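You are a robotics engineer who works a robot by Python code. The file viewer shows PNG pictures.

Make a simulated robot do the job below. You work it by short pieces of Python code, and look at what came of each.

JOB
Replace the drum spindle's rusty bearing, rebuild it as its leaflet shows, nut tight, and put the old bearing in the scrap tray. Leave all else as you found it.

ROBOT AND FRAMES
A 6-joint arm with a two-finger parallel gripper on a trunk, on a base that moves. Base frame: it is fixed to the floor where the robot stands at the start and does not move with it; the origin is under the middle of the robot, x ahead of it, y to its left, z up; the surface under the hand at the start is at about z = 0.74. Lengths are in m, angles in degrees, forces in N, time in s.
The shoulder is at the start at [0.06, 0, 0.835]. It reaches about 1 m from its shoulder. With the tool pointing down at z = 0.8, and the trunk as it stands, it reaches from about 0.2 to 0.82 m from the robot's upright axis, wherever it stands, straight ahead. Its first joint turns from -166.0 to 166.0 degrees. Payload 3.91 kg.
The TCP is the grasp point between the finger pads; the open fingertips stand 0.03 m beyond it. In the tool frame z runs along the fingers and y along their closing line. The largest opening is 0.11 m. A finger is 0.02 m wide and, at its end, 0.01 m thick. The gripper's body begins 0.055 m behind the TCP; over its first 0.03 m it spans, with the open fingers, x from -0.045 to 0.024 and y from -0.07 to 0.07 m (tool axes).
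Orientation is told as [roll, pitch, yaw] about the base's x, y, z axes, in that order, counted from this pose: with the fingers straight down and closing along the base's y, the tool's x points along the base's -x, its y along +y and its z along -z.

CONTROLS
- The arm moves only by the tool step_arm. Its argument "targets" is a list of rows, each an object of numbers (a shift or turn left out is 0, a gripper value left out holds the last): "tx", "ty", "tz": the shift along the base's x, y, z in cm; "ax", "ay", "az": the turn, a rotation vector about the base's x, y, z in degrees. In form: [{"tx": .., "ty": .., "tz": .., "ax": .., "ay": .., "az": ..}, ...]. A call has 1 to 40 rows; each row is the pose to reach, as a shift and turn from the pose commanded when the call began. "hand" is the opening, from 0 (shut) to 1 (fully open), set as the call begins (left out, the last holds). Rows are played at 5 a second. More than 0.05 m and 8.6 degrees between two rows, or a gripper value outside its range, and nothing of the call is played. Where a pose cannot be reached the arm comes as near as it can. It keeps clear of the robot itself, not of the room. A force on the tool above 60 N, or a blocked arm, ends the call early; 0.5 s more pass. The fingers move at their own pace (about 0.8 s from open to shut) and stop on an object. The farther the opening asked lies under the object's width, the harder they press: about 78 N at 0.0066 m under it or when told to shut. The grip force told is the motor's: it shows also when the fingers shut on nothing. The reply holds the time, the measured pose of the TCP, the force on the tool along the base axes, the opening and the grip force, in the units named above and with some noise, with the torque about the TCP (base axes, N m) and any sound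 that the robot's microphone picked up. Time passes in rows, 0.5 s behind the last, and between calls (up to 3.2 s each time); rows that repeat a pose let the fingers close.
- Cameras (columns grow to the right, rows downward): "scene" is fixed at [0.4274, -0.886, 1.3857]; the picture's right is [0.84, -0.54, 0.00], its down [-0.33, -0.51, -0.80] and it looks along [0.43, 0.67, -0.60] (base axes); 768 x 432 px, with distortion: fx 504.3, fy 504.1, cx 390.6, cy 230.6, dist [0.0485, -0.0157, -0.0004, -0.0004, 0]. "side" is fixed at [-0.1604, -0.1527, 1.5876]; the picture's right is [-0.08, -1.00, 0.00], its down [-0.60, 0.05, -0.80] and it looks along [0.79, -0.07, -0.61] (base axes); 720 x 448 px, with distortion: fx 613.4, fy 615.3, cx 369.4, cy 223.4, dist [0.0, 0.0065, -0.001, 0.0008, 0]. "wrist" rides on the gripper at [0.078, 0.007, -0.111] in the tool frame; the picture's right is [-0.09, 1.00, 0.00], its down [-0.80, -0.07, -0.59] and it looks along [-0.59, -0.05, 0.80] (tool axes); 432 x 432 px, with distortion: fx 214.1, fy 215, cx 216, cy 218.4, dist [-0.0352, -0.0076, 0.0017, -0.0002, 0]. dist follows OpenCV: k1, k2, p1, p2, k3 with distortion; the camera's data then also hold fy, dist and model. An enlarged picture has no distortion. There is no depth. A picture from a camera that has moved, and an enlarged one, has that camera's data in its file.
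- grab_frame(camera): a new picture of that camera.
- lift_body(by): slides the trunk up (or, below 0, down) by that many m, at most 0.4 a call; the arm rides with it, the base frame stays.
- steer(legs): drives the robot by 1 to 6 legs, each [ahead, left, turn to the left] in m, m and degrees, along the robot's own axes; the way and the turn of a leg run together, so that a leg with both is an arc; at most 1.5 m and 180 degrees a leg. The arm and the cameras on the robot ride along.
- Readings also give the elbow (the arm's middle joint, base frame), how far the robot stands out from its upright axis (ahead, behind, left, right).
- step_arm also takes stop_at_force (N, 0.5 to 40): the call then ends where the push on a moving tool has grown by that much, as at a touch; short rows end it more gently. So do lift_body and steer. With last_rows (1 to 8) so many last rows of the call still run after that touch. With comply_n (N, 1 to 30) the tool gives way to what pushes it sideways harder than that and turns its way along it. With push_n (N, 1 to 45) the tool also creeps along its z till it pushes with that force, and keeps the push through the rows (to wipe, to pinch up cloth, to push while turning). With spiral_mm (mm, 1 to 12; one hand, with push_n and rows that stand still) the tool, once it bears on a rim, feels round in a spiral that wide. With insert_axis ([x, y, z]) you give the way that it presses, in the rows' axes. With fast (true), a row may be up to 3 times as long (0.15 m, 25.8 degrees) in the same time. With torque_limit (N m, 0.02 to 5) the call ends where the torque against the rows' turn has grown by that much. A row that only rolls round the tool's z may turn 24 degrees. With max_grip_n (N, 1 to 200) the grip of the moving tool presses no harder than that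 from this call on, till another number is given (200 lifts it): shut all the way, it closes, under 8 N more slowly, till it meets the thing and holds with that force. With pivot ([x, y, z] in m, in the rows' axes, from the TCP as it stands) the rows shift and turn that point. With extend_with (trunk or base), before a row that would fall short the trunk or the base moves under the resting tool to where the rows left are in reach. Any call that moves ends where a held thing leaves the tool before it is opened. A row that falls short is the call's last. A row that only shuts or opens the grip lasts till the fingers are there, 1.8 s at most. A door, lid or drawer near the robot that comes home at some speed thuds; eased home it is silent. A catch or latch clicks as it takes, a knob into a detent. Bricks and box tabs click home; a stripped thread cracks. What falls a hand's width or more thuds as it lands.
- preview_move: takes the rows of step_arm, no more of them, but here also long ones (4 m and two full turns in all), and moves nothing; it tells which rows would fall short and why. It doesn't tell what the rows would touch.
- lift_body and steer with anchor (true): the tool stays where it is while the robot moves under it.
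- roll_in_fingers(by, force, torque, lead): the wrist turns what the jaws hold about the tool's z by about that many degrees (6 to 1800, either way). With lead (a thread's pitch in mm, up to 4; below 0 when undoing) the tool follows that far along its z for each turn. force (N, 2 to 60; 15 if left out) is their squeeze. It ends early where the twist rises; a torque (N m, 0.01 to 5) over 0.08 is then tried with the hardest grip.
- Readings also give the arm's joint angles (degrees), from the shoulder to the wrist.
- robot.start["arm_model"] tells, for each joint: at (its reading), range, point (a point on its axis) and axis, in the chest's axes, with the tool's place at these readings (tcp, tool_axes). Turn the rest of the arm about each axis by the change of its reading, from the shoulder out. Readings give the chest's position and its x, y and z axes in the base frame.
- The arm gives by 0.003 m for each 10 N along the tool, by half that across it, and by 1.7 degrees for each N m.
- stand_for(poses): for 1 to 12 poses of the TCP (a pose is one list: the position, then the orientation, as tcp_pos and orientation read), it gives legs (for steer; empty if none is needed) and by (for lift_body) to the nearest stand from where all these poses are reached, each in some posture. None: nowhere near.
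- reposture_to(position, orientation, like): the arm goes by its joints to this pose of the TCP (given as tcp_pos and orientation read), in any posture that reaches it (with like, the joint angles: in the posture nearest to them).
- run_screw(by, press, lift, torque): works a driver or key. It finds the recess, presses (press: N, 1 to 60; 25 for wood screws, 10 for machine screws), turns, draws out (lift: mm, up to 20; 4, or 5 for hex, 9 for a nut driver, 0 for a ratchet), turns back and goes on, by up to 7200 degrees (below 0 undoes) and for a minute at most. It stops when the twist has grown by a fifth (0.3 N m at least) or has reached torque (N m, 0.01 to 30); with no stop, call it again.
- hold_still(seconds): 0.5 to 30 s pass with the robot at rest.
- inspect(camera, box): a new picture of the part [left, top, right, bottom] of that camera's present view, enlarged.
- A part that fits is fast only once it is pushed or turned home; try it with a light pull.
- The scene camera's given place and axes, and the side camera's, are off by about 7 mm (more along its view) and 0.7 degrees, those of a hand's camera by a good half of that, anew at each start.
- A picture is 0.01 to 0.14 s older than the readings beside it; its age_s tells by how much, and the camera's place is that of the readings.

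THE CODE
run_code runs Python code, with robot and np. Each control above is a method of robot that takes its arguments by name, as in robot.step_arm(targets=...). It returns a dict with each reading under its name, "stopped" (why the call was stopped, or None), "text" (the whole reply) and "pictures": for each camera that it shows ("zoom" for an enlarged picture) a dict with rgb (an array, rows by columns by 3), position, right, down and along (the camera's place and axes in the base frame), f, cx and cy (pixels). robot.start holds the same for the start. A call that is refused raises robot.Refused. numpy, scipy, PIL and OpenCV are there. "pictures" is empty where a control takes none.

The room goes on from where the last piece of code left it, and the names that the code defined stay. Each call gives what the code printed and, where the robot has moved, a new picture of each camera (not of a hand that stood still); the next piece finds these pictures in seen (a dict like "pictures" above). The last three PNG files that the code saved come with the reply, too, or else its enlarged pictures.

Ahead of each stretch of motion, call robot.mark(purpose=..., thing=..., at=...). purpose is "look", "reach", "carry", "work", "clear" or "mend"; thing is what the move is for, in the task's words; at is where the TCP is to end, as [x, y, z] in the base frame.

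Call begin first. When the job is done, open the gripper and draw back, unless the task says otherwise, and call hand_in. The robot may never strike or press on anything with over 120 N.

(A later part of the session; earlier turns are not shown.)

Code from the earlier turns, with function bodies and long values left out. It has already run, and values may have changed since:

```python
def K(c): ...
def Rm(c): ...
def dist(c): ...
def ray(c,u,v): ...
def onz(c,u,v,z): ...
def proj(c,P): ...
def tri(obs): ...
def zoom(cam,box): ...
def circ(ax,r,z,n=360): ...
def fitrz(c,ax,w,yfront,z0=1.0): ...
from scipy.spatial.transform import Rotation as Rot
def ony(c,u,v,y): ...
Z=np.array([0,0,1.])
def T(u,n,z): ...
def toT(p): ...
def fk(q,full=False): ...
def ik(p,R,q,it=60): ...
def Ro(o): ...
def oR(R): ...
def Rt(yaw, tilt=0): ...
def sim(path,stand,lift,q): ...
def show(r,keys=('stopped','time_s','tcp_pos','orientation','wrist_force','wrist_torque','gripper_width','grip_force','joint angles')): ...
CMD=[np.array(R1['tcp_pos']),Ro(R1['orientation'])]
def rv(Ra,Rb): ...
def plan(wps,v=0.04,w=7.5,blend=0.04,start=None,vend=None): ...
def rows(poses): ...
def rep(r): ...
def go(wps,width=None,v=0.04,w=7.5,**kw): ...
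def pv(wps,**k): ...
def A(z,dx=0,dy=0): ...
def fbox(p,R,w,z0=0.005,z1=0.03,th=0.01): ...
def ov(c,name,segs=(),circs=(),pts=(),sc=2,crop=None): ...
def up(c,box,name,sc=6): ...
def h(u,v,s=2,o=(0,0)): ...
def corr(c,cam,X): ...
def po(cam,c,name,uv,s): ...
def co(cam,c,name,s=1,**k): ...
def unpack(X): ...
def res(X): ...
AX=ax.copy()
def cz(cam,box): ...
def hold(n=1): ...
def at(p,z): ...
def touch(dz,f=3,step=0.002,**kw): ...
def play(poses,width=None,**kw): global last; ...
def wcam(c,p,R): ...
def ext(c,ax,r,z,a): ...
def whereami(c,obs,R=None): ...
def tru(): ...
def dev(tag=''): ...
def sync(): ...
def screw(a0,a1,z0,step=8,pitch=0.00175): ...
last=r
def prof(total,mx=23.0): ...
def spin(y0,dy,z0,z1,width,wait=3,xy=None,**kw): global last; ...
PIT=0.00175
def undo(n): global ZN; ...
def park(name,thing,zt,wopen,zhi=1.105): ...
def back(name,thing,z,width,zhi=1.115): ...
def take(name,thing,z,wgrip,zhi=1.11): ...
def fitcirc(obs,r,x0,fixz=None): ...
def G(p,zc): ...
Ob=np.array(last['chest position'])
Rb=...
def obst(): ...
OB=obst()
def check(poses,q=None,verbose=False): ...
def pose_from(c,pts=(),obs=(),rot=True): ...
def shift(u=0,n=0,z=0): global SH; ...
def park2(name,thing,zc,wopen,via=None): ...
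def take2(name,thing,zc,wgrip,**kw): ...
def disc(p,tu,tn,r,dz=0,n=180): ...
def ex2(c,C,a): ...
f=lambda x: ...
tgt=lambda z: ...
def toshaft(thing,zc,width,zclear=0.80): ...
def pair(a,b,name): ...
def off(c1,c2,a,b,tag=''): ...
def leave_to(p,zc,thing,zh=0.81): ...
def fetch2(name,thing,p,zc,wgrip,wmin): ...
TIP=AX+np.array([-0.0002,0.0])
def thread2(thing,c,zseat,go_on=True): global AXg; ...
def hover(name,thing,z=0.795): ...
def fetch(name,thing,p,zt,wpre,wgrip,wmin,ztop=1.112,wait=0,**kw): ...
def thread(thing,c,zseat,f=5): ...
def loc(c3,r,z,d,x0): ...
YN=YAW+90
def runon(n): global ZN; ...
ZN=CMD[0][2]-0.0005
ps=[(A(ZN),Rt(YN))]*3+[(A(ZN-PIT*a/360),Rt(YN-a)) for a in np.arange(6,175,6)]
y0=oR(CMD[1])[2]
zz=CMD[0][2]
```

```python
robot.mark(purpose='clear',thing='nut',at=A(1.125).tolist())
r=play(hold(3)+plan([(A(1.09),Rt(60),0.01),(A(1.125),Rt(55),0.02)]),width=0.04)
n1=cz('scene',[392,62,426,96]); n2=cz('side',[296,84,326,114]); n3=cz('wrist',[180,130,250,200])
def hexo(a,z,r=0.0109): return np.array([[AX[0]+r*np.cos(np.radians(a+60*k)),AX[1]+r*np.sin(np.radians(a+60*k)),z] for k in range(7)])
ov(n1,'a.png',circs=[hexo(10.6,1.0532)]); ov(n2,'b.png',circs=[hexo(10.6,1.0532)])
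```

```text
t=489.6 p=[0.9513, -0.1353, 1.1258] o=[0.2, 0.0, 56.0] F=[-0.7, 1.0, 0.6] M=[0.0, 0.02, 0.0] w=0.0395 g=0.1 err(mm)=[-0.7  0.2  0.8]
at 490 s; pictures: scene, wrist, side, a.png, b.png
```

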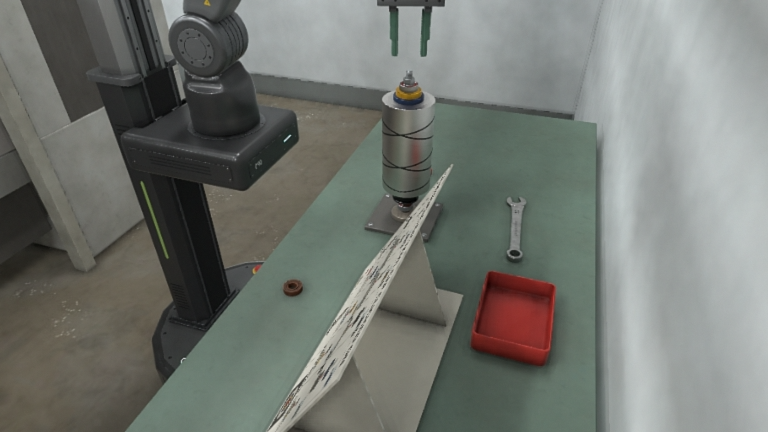

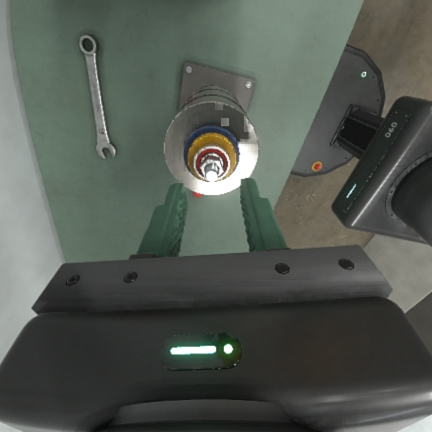

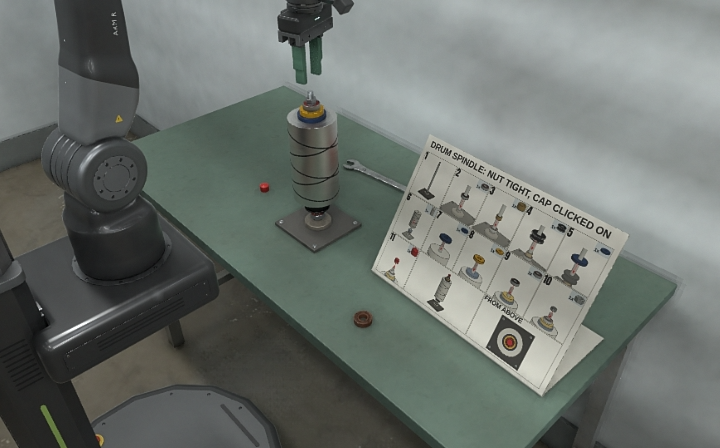

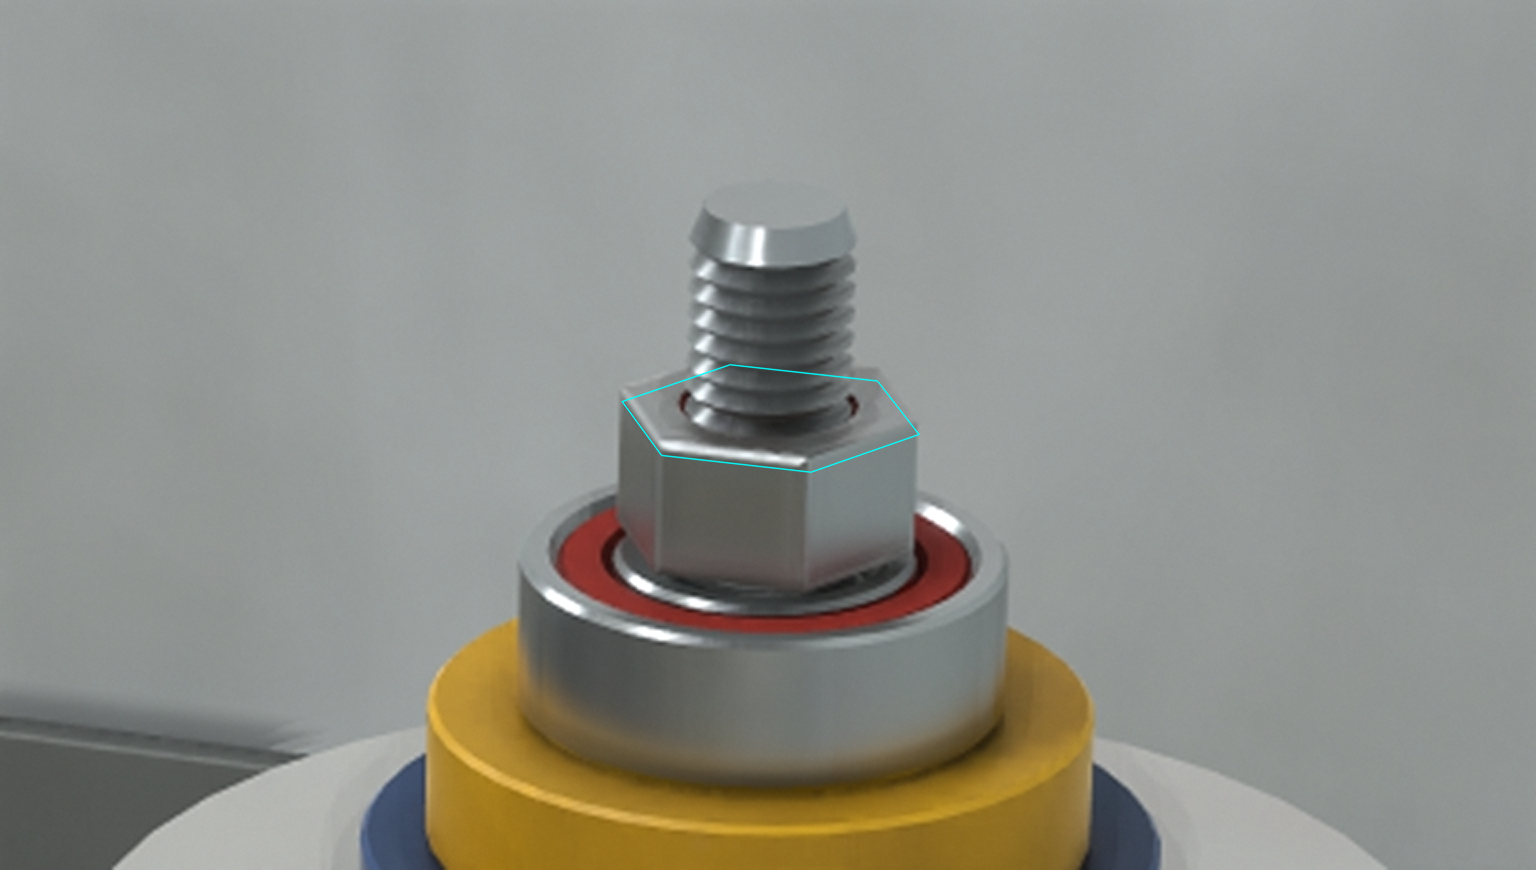

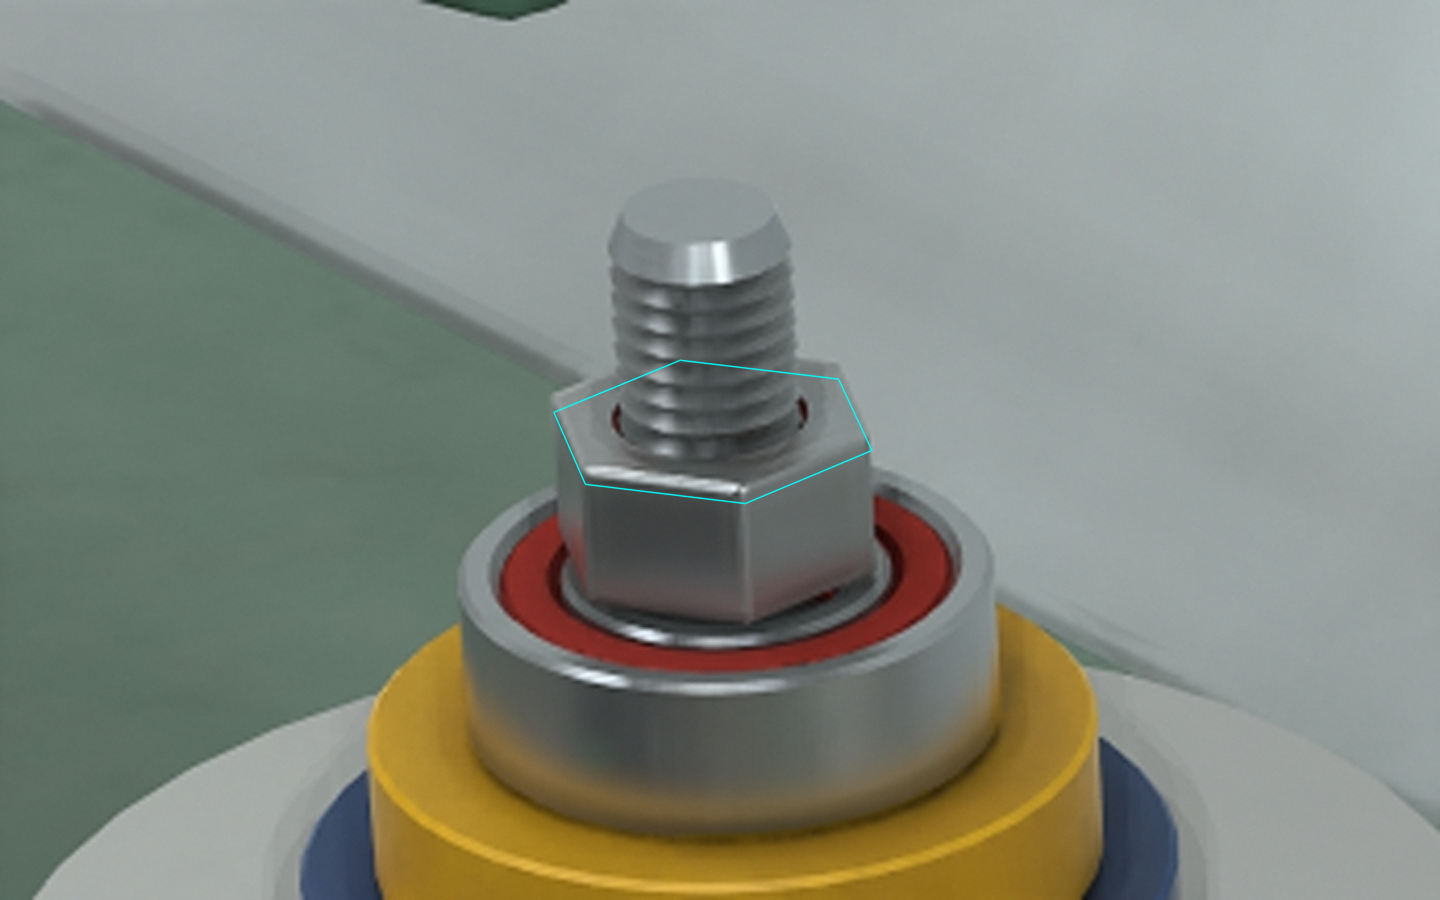

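```python
s1=cz('scene',[490,190,540,268]); s2=cz('side',[338,150,412,200]); s3=cz('wrist',[55,25,140,170]); s4=cz('scene',[500,242,528,266])
ov(s1,'a.png',sc=2); ov(s2,'b.png',sc=2); ov(s3,'c.png',sc=2)
```

```text
at 490 s; pictures: a.png, b.png, c.png
```

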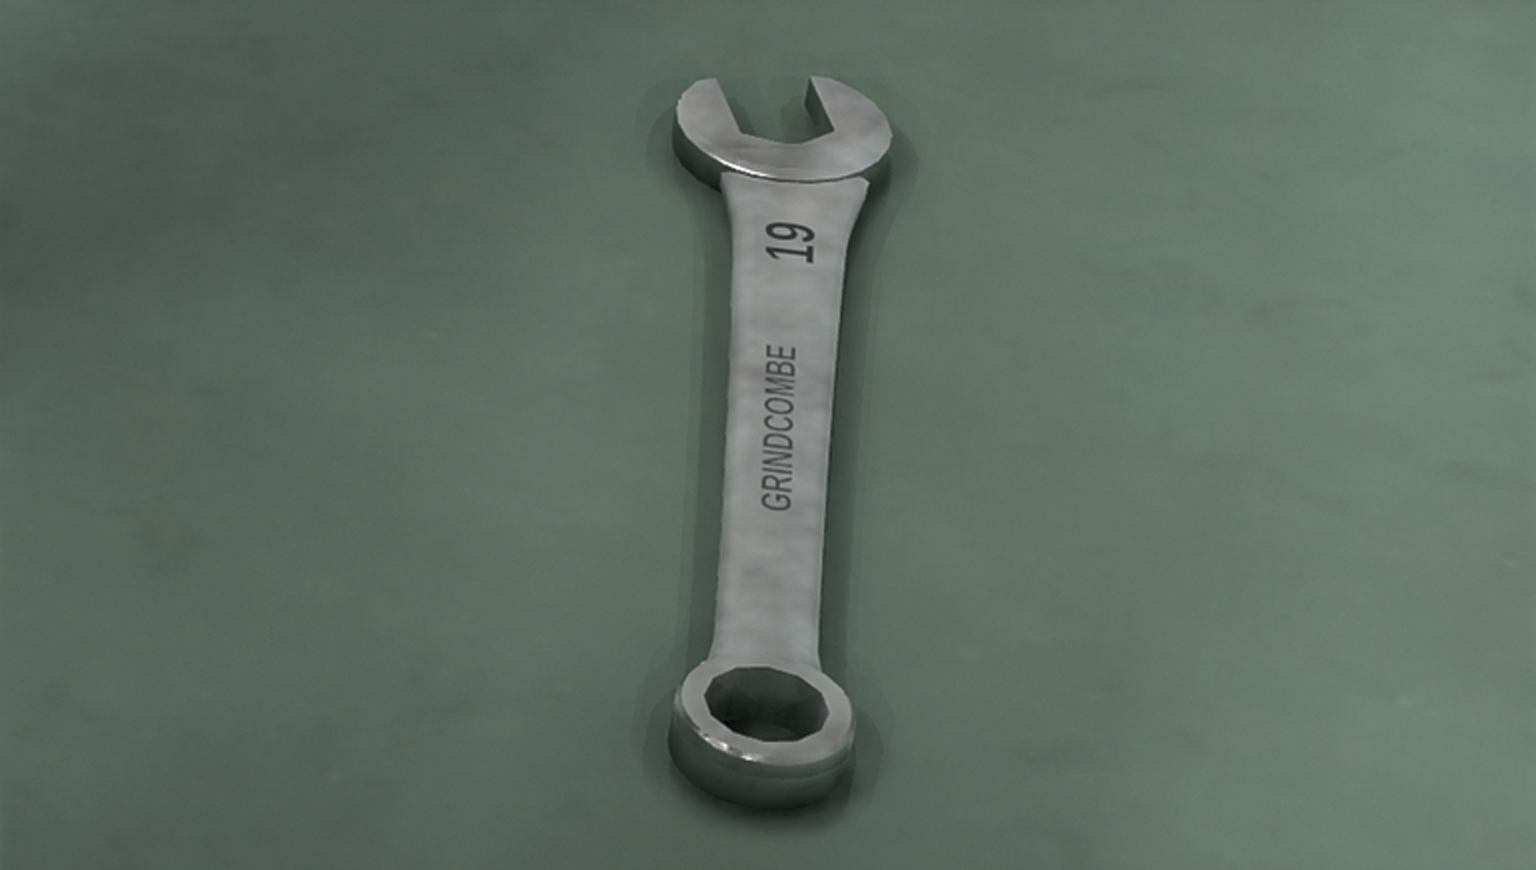

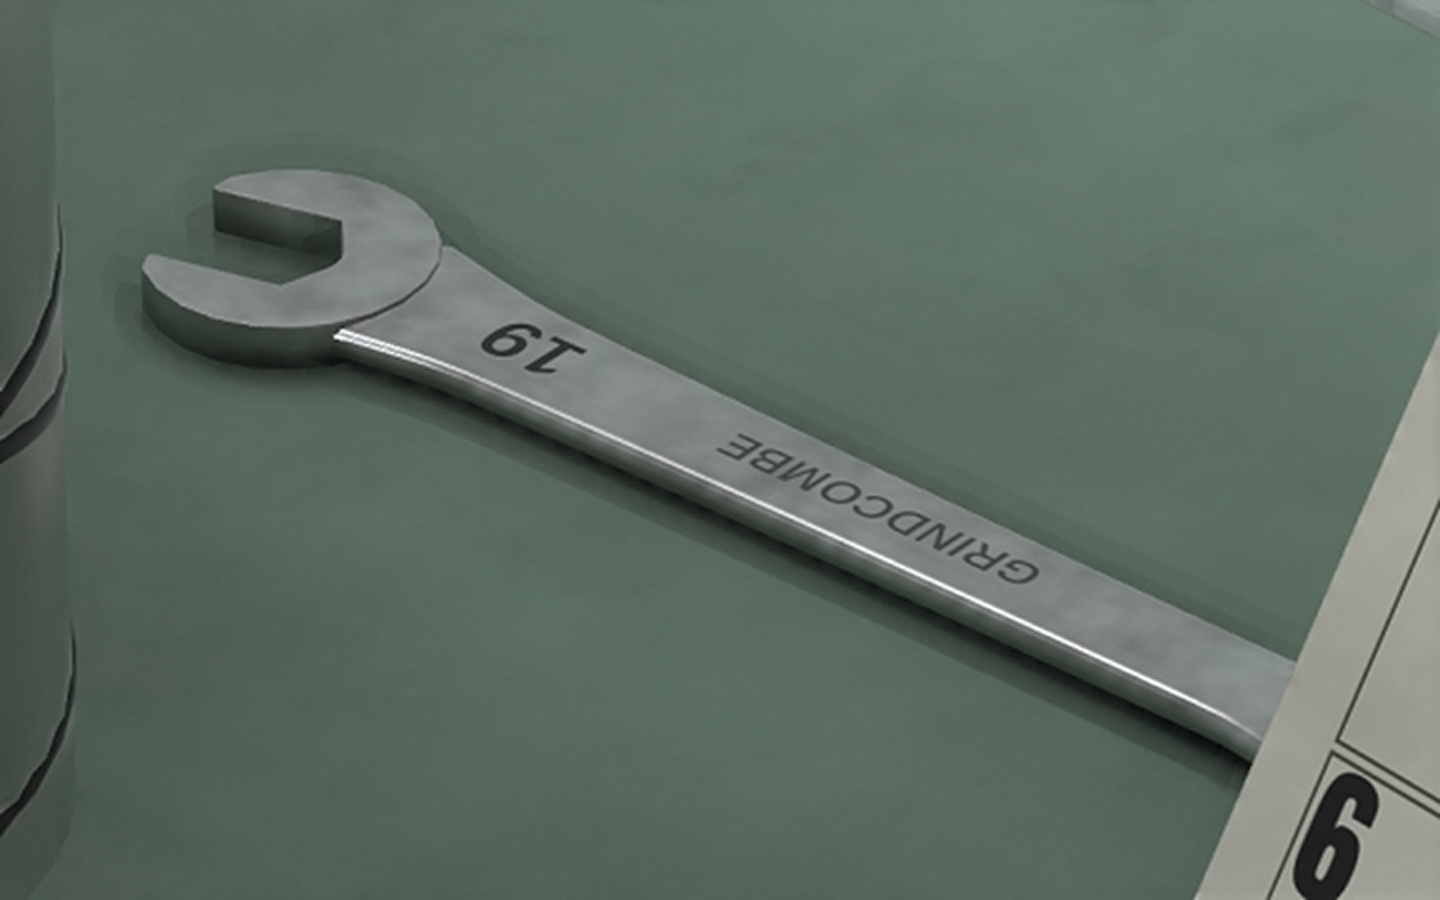

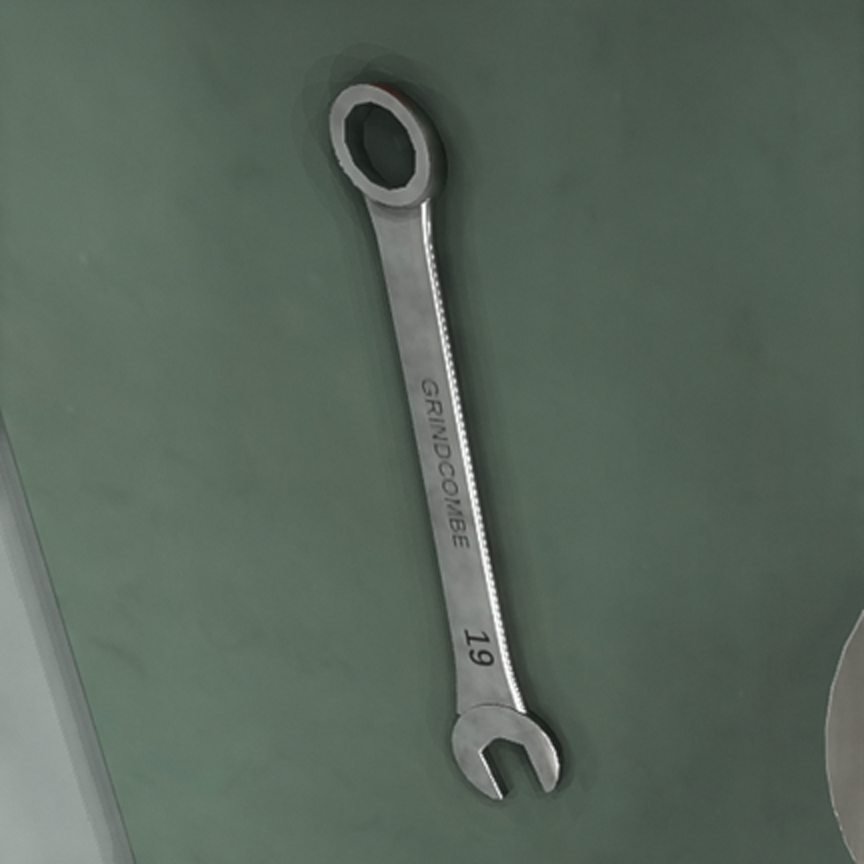

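```python
J={}
for n,a,b in [('tipL',(716,78),(150,254)),('rootL',(741,133),(279,286)),('tipR',(812,76),(214,188)),('rootR',(833,130),(341,220)),('apex',(785,143),(342,259)),('G',(777,511),(1037,574)),('E',(781,346),(735,446))]:
    J[n],e=tri([(s1,*h(*a)),(s2,*h(*b))]); print(n,J[n],np.round(e[0]*1000,2))
jd=(J['tipL']-J['rootL'])+(J['tipR']-J['rootR']); print('jaw az',np.degrees(np.arctan2(jd[1],jd[0])),'len',np.linalg.norm(jd)/2)
jd/=np.linalg.norm(jd); jn=np.cross(Z,jd); print('gap',(J['rootL']-J['rootR'])@jn,(J['tipL']-J['tipR'])@jn,'apex depth',((J['rootL']+J['rootR'])/2-J['apex'])@jd)
zt=J['apex'][2]
eL=[onz(s1,*h(*q),zt-0.001) for q in ((730,300),(719,600))]; eR=[onz(s1,*h(*q),zt-0.001) for q in ((842,300),(822,600))]
m0=(eL[0]+eR[0])/2; m1=(eL[1]+eR[1])/2; hd=m0-m1; print('handle az',np.degrees(np.arctan2(hd[1],hd[0])),'w',np.linalg.norm(eL[0]-eR[0]),np.linalg.norm(eL[1]-eR[1]),m0,m1)
hd/=np.linalg.norm(hd)
rc=onz(s1,*h(767,704),.7525); print('ring',rc,'az ring->apex',np.degrees(np.arctan2(*(J['apex']-rc)[[1,0]])))
NC=(J['rootL']+J['rootR'])/2+jd*0.0055; print('nut centre in jaws',NC,np.linalg.norm((NC-rc)[:2]))
print('jaw bottom',tri([(s1,*h(806,104)),(s2,*h(214,228))]))
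OB['drum']=np.concatenate([circ(AX,.05,z,24) for z in np.linspace(.826,1.014,8)])
def plan(wps,v=0.04,w=7.5,blend=0.04,start=None,vend=None):
    P=[(start or CMD)[0]]+[np.array(x[0],float) for x in wps]; Rs=[(start or CMD)[1]]+[x[1] for x in wps]
    vs=[x[2] if len(x)>2 else v for x in wps]
    dur=[max(np.linalg.norm(P[i+1]-P[i])/vs[i],np.degrees(np.linalg.norm(rv(Rs[i],Rs[i+1])))/w,1e-3) for i in range(len(wps))]
    tt=np.r_[0,np.cumsum(dur)]; W=1.6
    n=int(np.ceil(tt[-1]+W)); ts=np.arange(1,n+1)*(tt[-1]+W)/n
    RV=[np.zeros(3)]
    for R in Rs[1:]:
        q=rv(Rs[0],R); a=np.linalg.norm(q)
        if a>1e-6:
            q2=q*(1-2*np.pi/a)
            if np.linalg.norm(q2-RV[-1])<np.linalg.norm(q-RV[-1]): q=q2
        RV.append(q)
    RV=np.array(RV); P=np.array(P); out=[]
    for t in ts:
        s=np.clip(np.linspace(t-W,t,21),0,tt[-1])
        p=np.array([np.interp(s,tt,P[:,k]).mean() for k in range(3)]); q=np.array([np.interp(s,tt,RV[:,k]).mean() for k in range(3)])
        out.append((p,Rot.from_rotvec(q).as_matrix()@Rs[0]))
    return out
```

```text
tipL [ 1.1997 -0.2055  0.7468] 0.0
rootL [ 1.1895 -0.2234  0.7468] 0.03
tipR [ 1.2172 -0.2157  0.7468] 0.04
rootR [ 1.2056 -0.2334  0.7474] 0.08
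apex [ 1.1926 -0.2327  0.7487] 0.26
G [ 1.103  -0.3224  0.7488] 0.31
E [ 1.1411 -0.2842  0.748 ] 0.39
jaw az 58.64502153028685 len 0.020869595196903963
gap 0.01891396832027677 0.02023082476752941 apex depth 0.006327328088293361
handle az 44.06464692489256 w 0.02208400290846731 0.01890480096651459 [ 1.1539 -0.2728  0.7477] [ 1.0836 -0.3407  0.7477]
ring [ 1.057  -0.3662  0.7525] az ring->apex 44.55821340562321
nut centre in jaws [ 1.2004 -0.2237  0.747 ] 0.2022160180869864
jaw bottom (array([ 1.2171, -0.2156,  0.7399]), [8.72184284867003e-05, 8.72184284867321e-05])
at 490 s; pictures: none, as the robot has not moved
```

```python
hd=np.array([np.cos(np.radians(44.5)),np.sin(np.radians(44.5)),0]); SP=at(rc+hd*0.117,0); YS=44.5-180; RS=Rt(YS)
w=[(at(SP,1.12)*0.5+A(1.14)*0.5,Rt(-10)),(at(SP,1.03),Rt(-75)),(at(SP,0.85),RS),(at(SP,0.795),RS,0.02)]
ps=plan(w,w=8.3); check(ps); print(len(ps),robot.preview_move(targets=rows(ps))['text'])
check([(at(SP,0.771),RS)]*2,q=ik(Rb.T@(at(SP,.8)-Ob),Rb.T@RS,[-8,70,55,0,50,90])[0])
```

```text
{'arm-shaft': 0.069, 'hand-shaft': 0.111, 'arm-drum': 0.069, 'hand-drum': 0.107, 'arm-leaf': 0.223, 'hand-leaf': 0.182, 'arm-table': 0.124, 'hand-table': 0.109} 
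   q end [-9. 72. 54.  0. 54. 93.] min [ -9.  20.  51.   0.  54. -97.] max [-7. 72. 89.  0. 77. 93.] maxstep 8.3
28 would fall short: row 24, 25, 26, 27, 28 (row 24: joint 6 at its end (1 is at the shoulder); short by 0.007 m and 98.0 degrees; another posture of the arm reaches the last pose; with extend_with the robot looks for a place from which the rows are in reach)
{'arm-shaft': 0.061, 'hand-shaft': 0.159, 'arm-drum': 0.056, 'hand-drum': 0.109, 'arm-leaf': 0.225, 'hand-leaf': 0.216, 'arm-table': 0.1, 'hand-table': 0.085} 
   q end [-9. 75. 53.  0. 52. 93.] min [-9. 75. 53.  0. 52. 93.] max [-9. 75. 53.  0. 52. 93.] maxstep 0.0
at 490 s; pictures: scene, wrist, side
```

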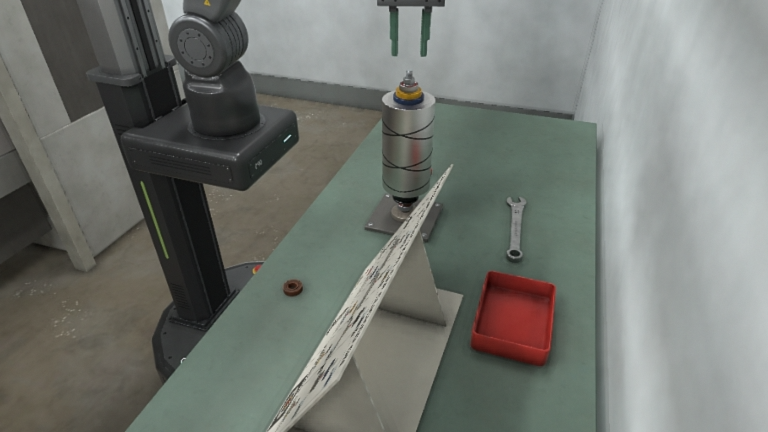

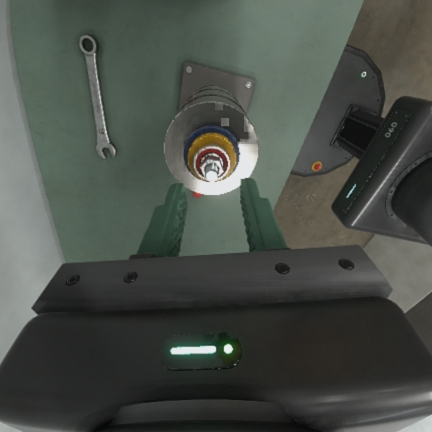

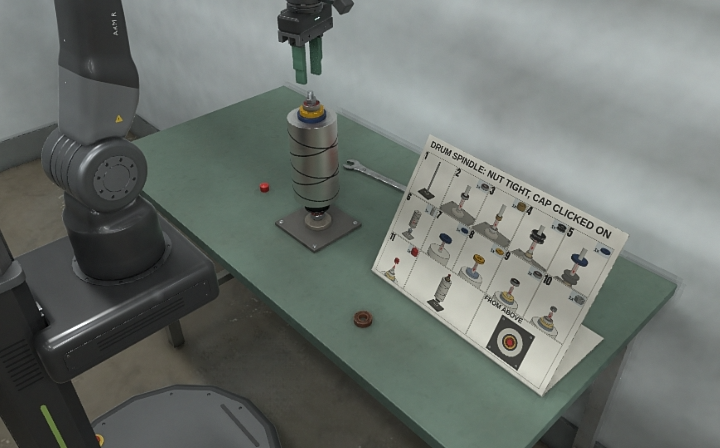

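```python
def rows(poses):
    o=[]; prev=np.zeros(3)
    for p,R in poses:
        d=(p-CMD[0])*100; a=np.degrees(rv(CMD[1],R)); n=np.linalg.norm(a)
        if n>1e-6:
            a2=a*(1-360/n)
            if np.linalg.norm(a2-prev)<np.linalg.norm(a-prev): a=a2
        prev=a
        o.append(dict(tx=float(d[0]),ty=float(d[1]),tz=float(d[2]),ax=float(a[0]),ay=float(a[1]),az=float(a[2])))
    return o
dev()
CMD[1]=Rt(55.8)
ps=plan(w,w=8.2); t=robot.preview_move(targets=rows(ps))['text']; print(t)
if 'every row' in t:
    robot.mark(purpose='reach',thing='spanner',at=at(SP,0.771).tolist())
    r=play(ps); dev()
    c3=cz('wrist',[110,0,320,260]); c1=cz('scene',[480,150,560,270])
    cw=wcam(c3,*CMD); ln=[(J['tipL'],J['rootL']),(J['tipR'],J['rootR']),(at(rc,.748),at(rc,.748)+hd*.19)]
    ov(cw,'c.png',fbox(CMD[0],CMD[1],.0411)+[ln[0],ln[1],(at(SP,.748)-hd*.01,at(SP,.748)+hd*.07)]); ov(c1,'a.png',fbox(CMD[0],CMD[1],.0411),sc=1)
```

```text
true [ 0.9496 -0.1316  1.1254] true-cmd mm [-2.37  3.87  0.38] deg [0.11 0.14 1.03]
every row is in reach
t=495.7 p=[1.1388, -0.2817, 0.7961] o=[0.2, -0.1, -135.2] F=[-0.2, -0.3, 0.1] M=[-0.01, -0.01, -0.02] w=0.0395 g=0.0 err(mm)=[-1.6  2.5  1.1]  
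 true [ 1.1372 -0.2827  0.7963] true-cmd mm [-3.24  1.56  1.27] deg [-0.24 -0.03  0.25]
at 496 s; pictures: scene, wrist, side, c.png, a.png
```

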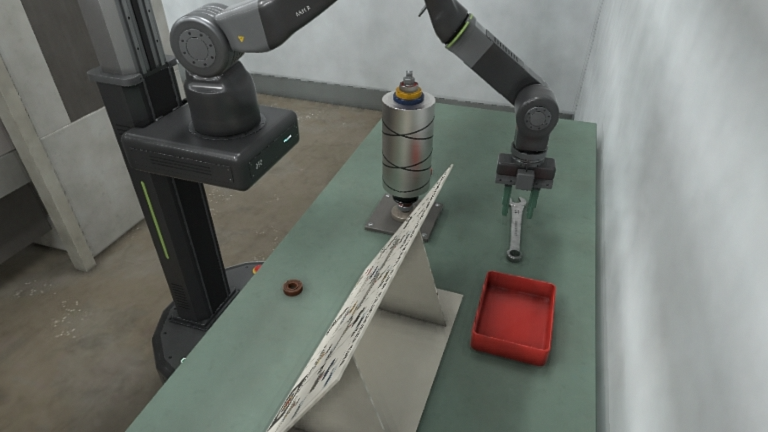

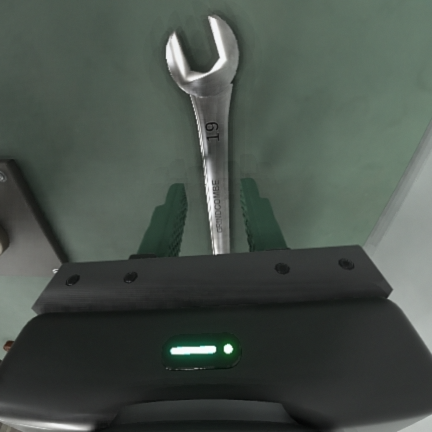

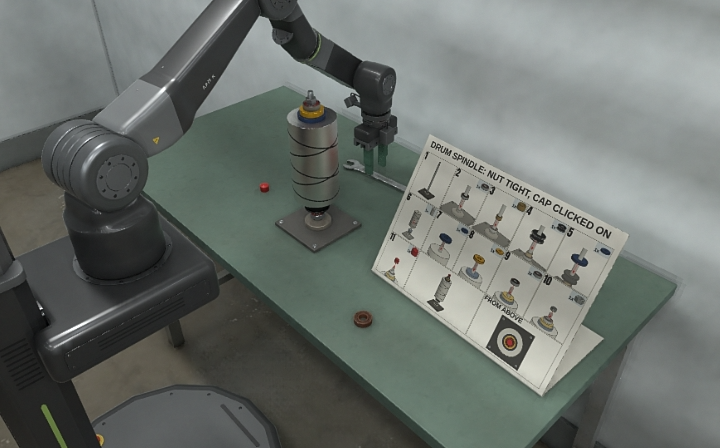

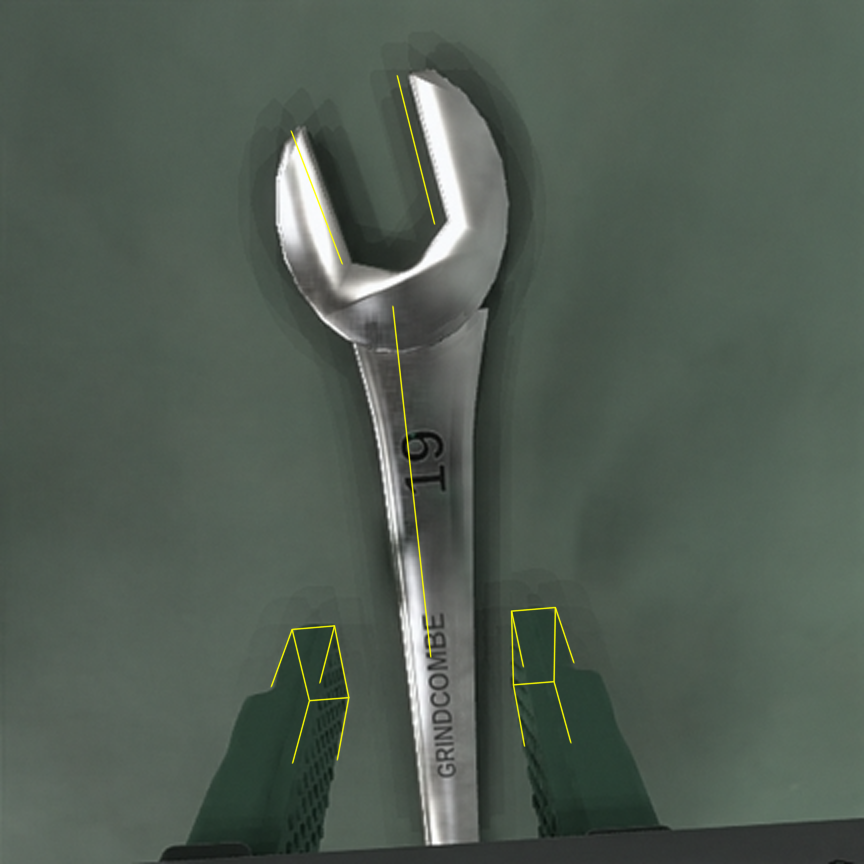

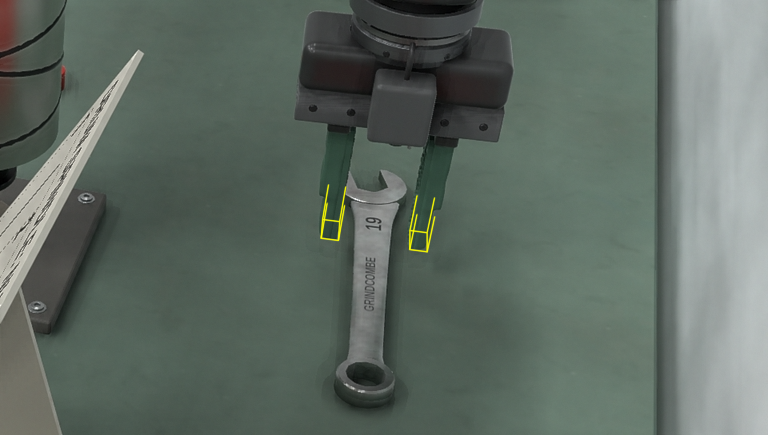

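```python
CMD[0]=CMD[0]+np.array([-0.0015,0.0017,0.001]); CMD[1]=Rt(YS+0.25)
r=go([(at(SP,0.7712),RS,0.008)])
r=play(hold(3),width=0.0)
g0=cz('wrist',[110,0,320,260]); SPV=dict(last)
ov(wcam(g0,*CMD),'c.png',fbox(CMD[0],CMD[1],.0205))
```

```text
t=497.0 p=[1.1416, -0.2857, 0.7705] o=[0.2, -0.1, -135.2] F=[-0.2, -0.4, 1.4] M=[-0.02, 0.02, 0.03] w=0.0395 g=0.1 err(mm)=[ 1.2 -1.5 -0.7]  
t=498.4 p=[1.1414, -0.2856, 0.7707] o=[0.0, -0.1, -135.3] F=[0.2, -0.3, -0.6] M=[0.01, 0.03, -0.06] w=0.0197 g=77.9 err(mm)=[ 1.  -1.4 -0.5]  {'mean force': [-0.16, 0.04, 0.17]}
at 498 s; pictures: scene, wrist, side, c.png
```

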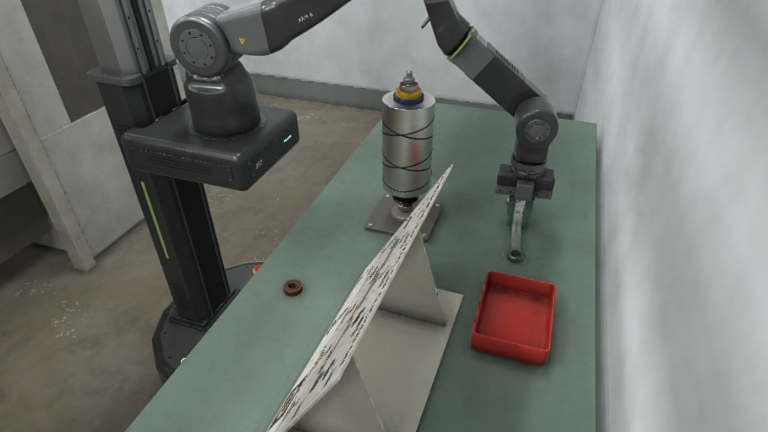

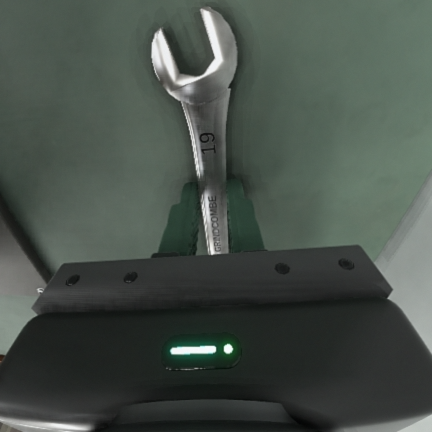

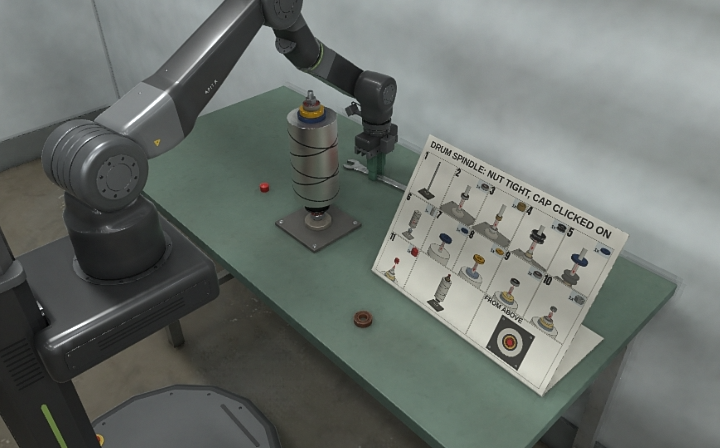

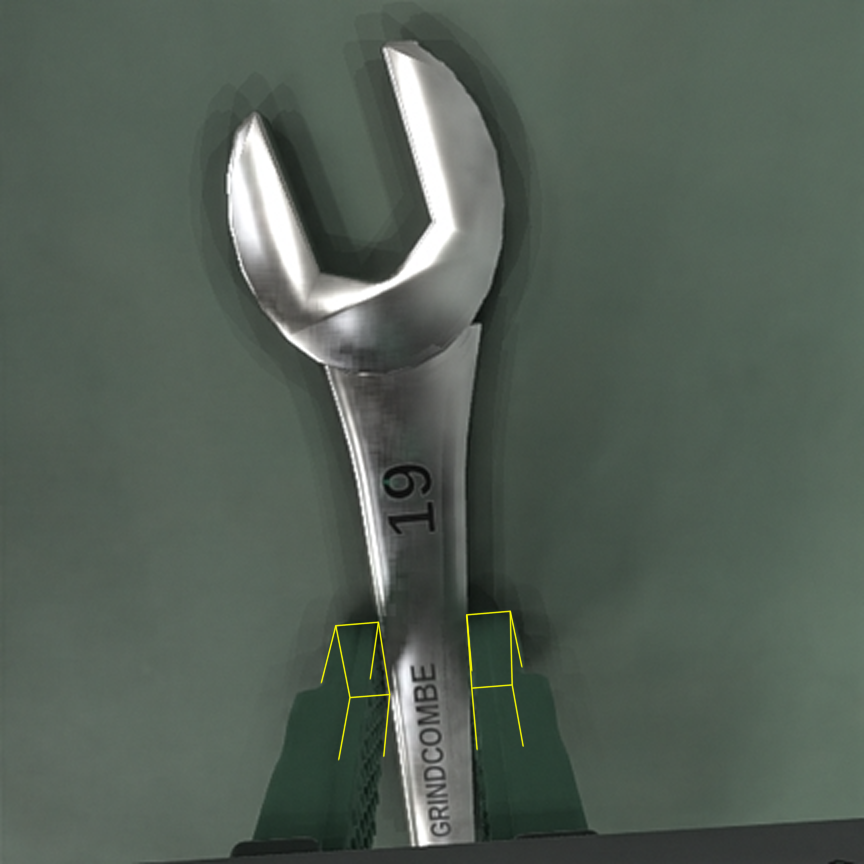

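```python
def jaws(c,pts,zrel):
    cw=wcam(c,*CMD); Q={k:onz(cw,*h(*v),CMD[0][2]+zrel) for k,v in pts.items()}
    jd=(Q['tipL']-Q['rootL'])+(Q['tipR']-Q['rootR']); jd/=np.linalg.norm(jd); jn=np.cross(Z,jd)
    m=(Q['rootL']+Q['rootR'])/2; mt=(Q['tipL']+Q['tipR'])/2
    nc=m+jd*0.0055; print('gap',(Q['rootL']-Q['rootR'])@jn,(Q['tipL']-Q['tipR'])@jn,'apex',(Q['apex']-nc)@jd,(Q['apex']-nc)@jn,'tip',(mt-nc)@jd)
    return CMD[1].T@(nc-CMD[0]),np.degrees(np.arctan2(jd[1],jd[0]))-oR(CMD[1])[2]
NCT,JA=jaws(g0,dict(tipL=(258,114),rootL=(321,272),tipR=(384,48),rootR=(433,222),apex=(394,277)),-0.0237); print(NCT,JA)
CA=131.5
def SPN(az,back=0,dz=0,side=0):
    R=Rt(az-JA); d=np.array([np.cos(np.radians(az)),np.sin(np.radians(az)),0])
    p=np.r_[TIP,0]-d*back+np.cross(Z,d)*side-R@NCT; p[2]=1.0768+dz; return p,R
p1,Ra=SPN(CA,0.036); print(toT(p1),oR(Ra))
w=[(at(SP,0.80),RS,0.012),(at(SP,0.99),Rt(YS+25),0.035),(SPN(CA,0.06,0.008)[0],Ra,0.03),(p1,Ra,0.01)]
ps=plan(w); check(ps)
sp_pts=np.array([[x,y,0.027] for x in np.linspace(-.135,.103,12) for y in (-.02,.02)])
dm=np.array([[min(np.linalg.norm((p+sp_pts@R.T)[:,None]-OB[k][None],axis=2).min(),9) for k in ('drum','leaf')]+[max(toT(q)[1] for q in p+sp_pts@R.T)] for p,R in ps]); print(dm.min(0),dm.max(0))
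robot.mark(purpose='carry',thing='spanner',at=p1.tolist())
r=play(ps); dev()
c1=cz('scene',[390,55,460,115]); c2=cz('side',[290,75,355,130]); g1=cz('wrist',[110,0,320,260]); g2=cz('wrist',[130,0,260,110])
ov(c1,'a.png',sc=2); ov(c2,'b.png',sc=2); ov(g1,'c.png')
```

```text
gap 0.01958670039469847 0.02013562021599436 apex -0.010162749408073078 -0.00123329484554272 tip 0.015143012811255923
[ 0.0848 -0.0017  0.0237] 195.04408897868834
[-0.0153  0.119   1.0768] [  0.       0.     -63.5441]
{'arm-shaft': 0.062, 'hand-shaft': 0.115, 'arm-drum': 0.058, 'hand-drum': 0.103, 'arm-leaf': 0.217, 'hand-leaf': 0.161, 'arm-table': 0.104, 'hand-table': 0.089} 
   q end [-4. 37. 73.  0. 70. 16.] min [-9. 37. 53.  0. 52. 16.] max [-4. 74. 73.  0. 73. 93.] maxstep 8.1
[0.0272 0.1641 0.2551] [0.1856 0.2416 0.3186]
t=502.6 p=[1.0175, -0.2387, 1.0769] o=[0.1, 0.2, -63.4] F=[0.6, -0.4, -1.3] M=[0.02, 0.02, -0.01] w=0.0197 g=77.7 err(mm)=[ 2.5 -1.1  0.1]  
 true [ 1.0177 -0.2395  1.0752] true-cmd mm [ 2.7  -1.84 -1.63] deg [ 0.15 -0.15  0.01]
at 503 s; pictures: scene, wrist, side, a.png, b.png, c.png
```

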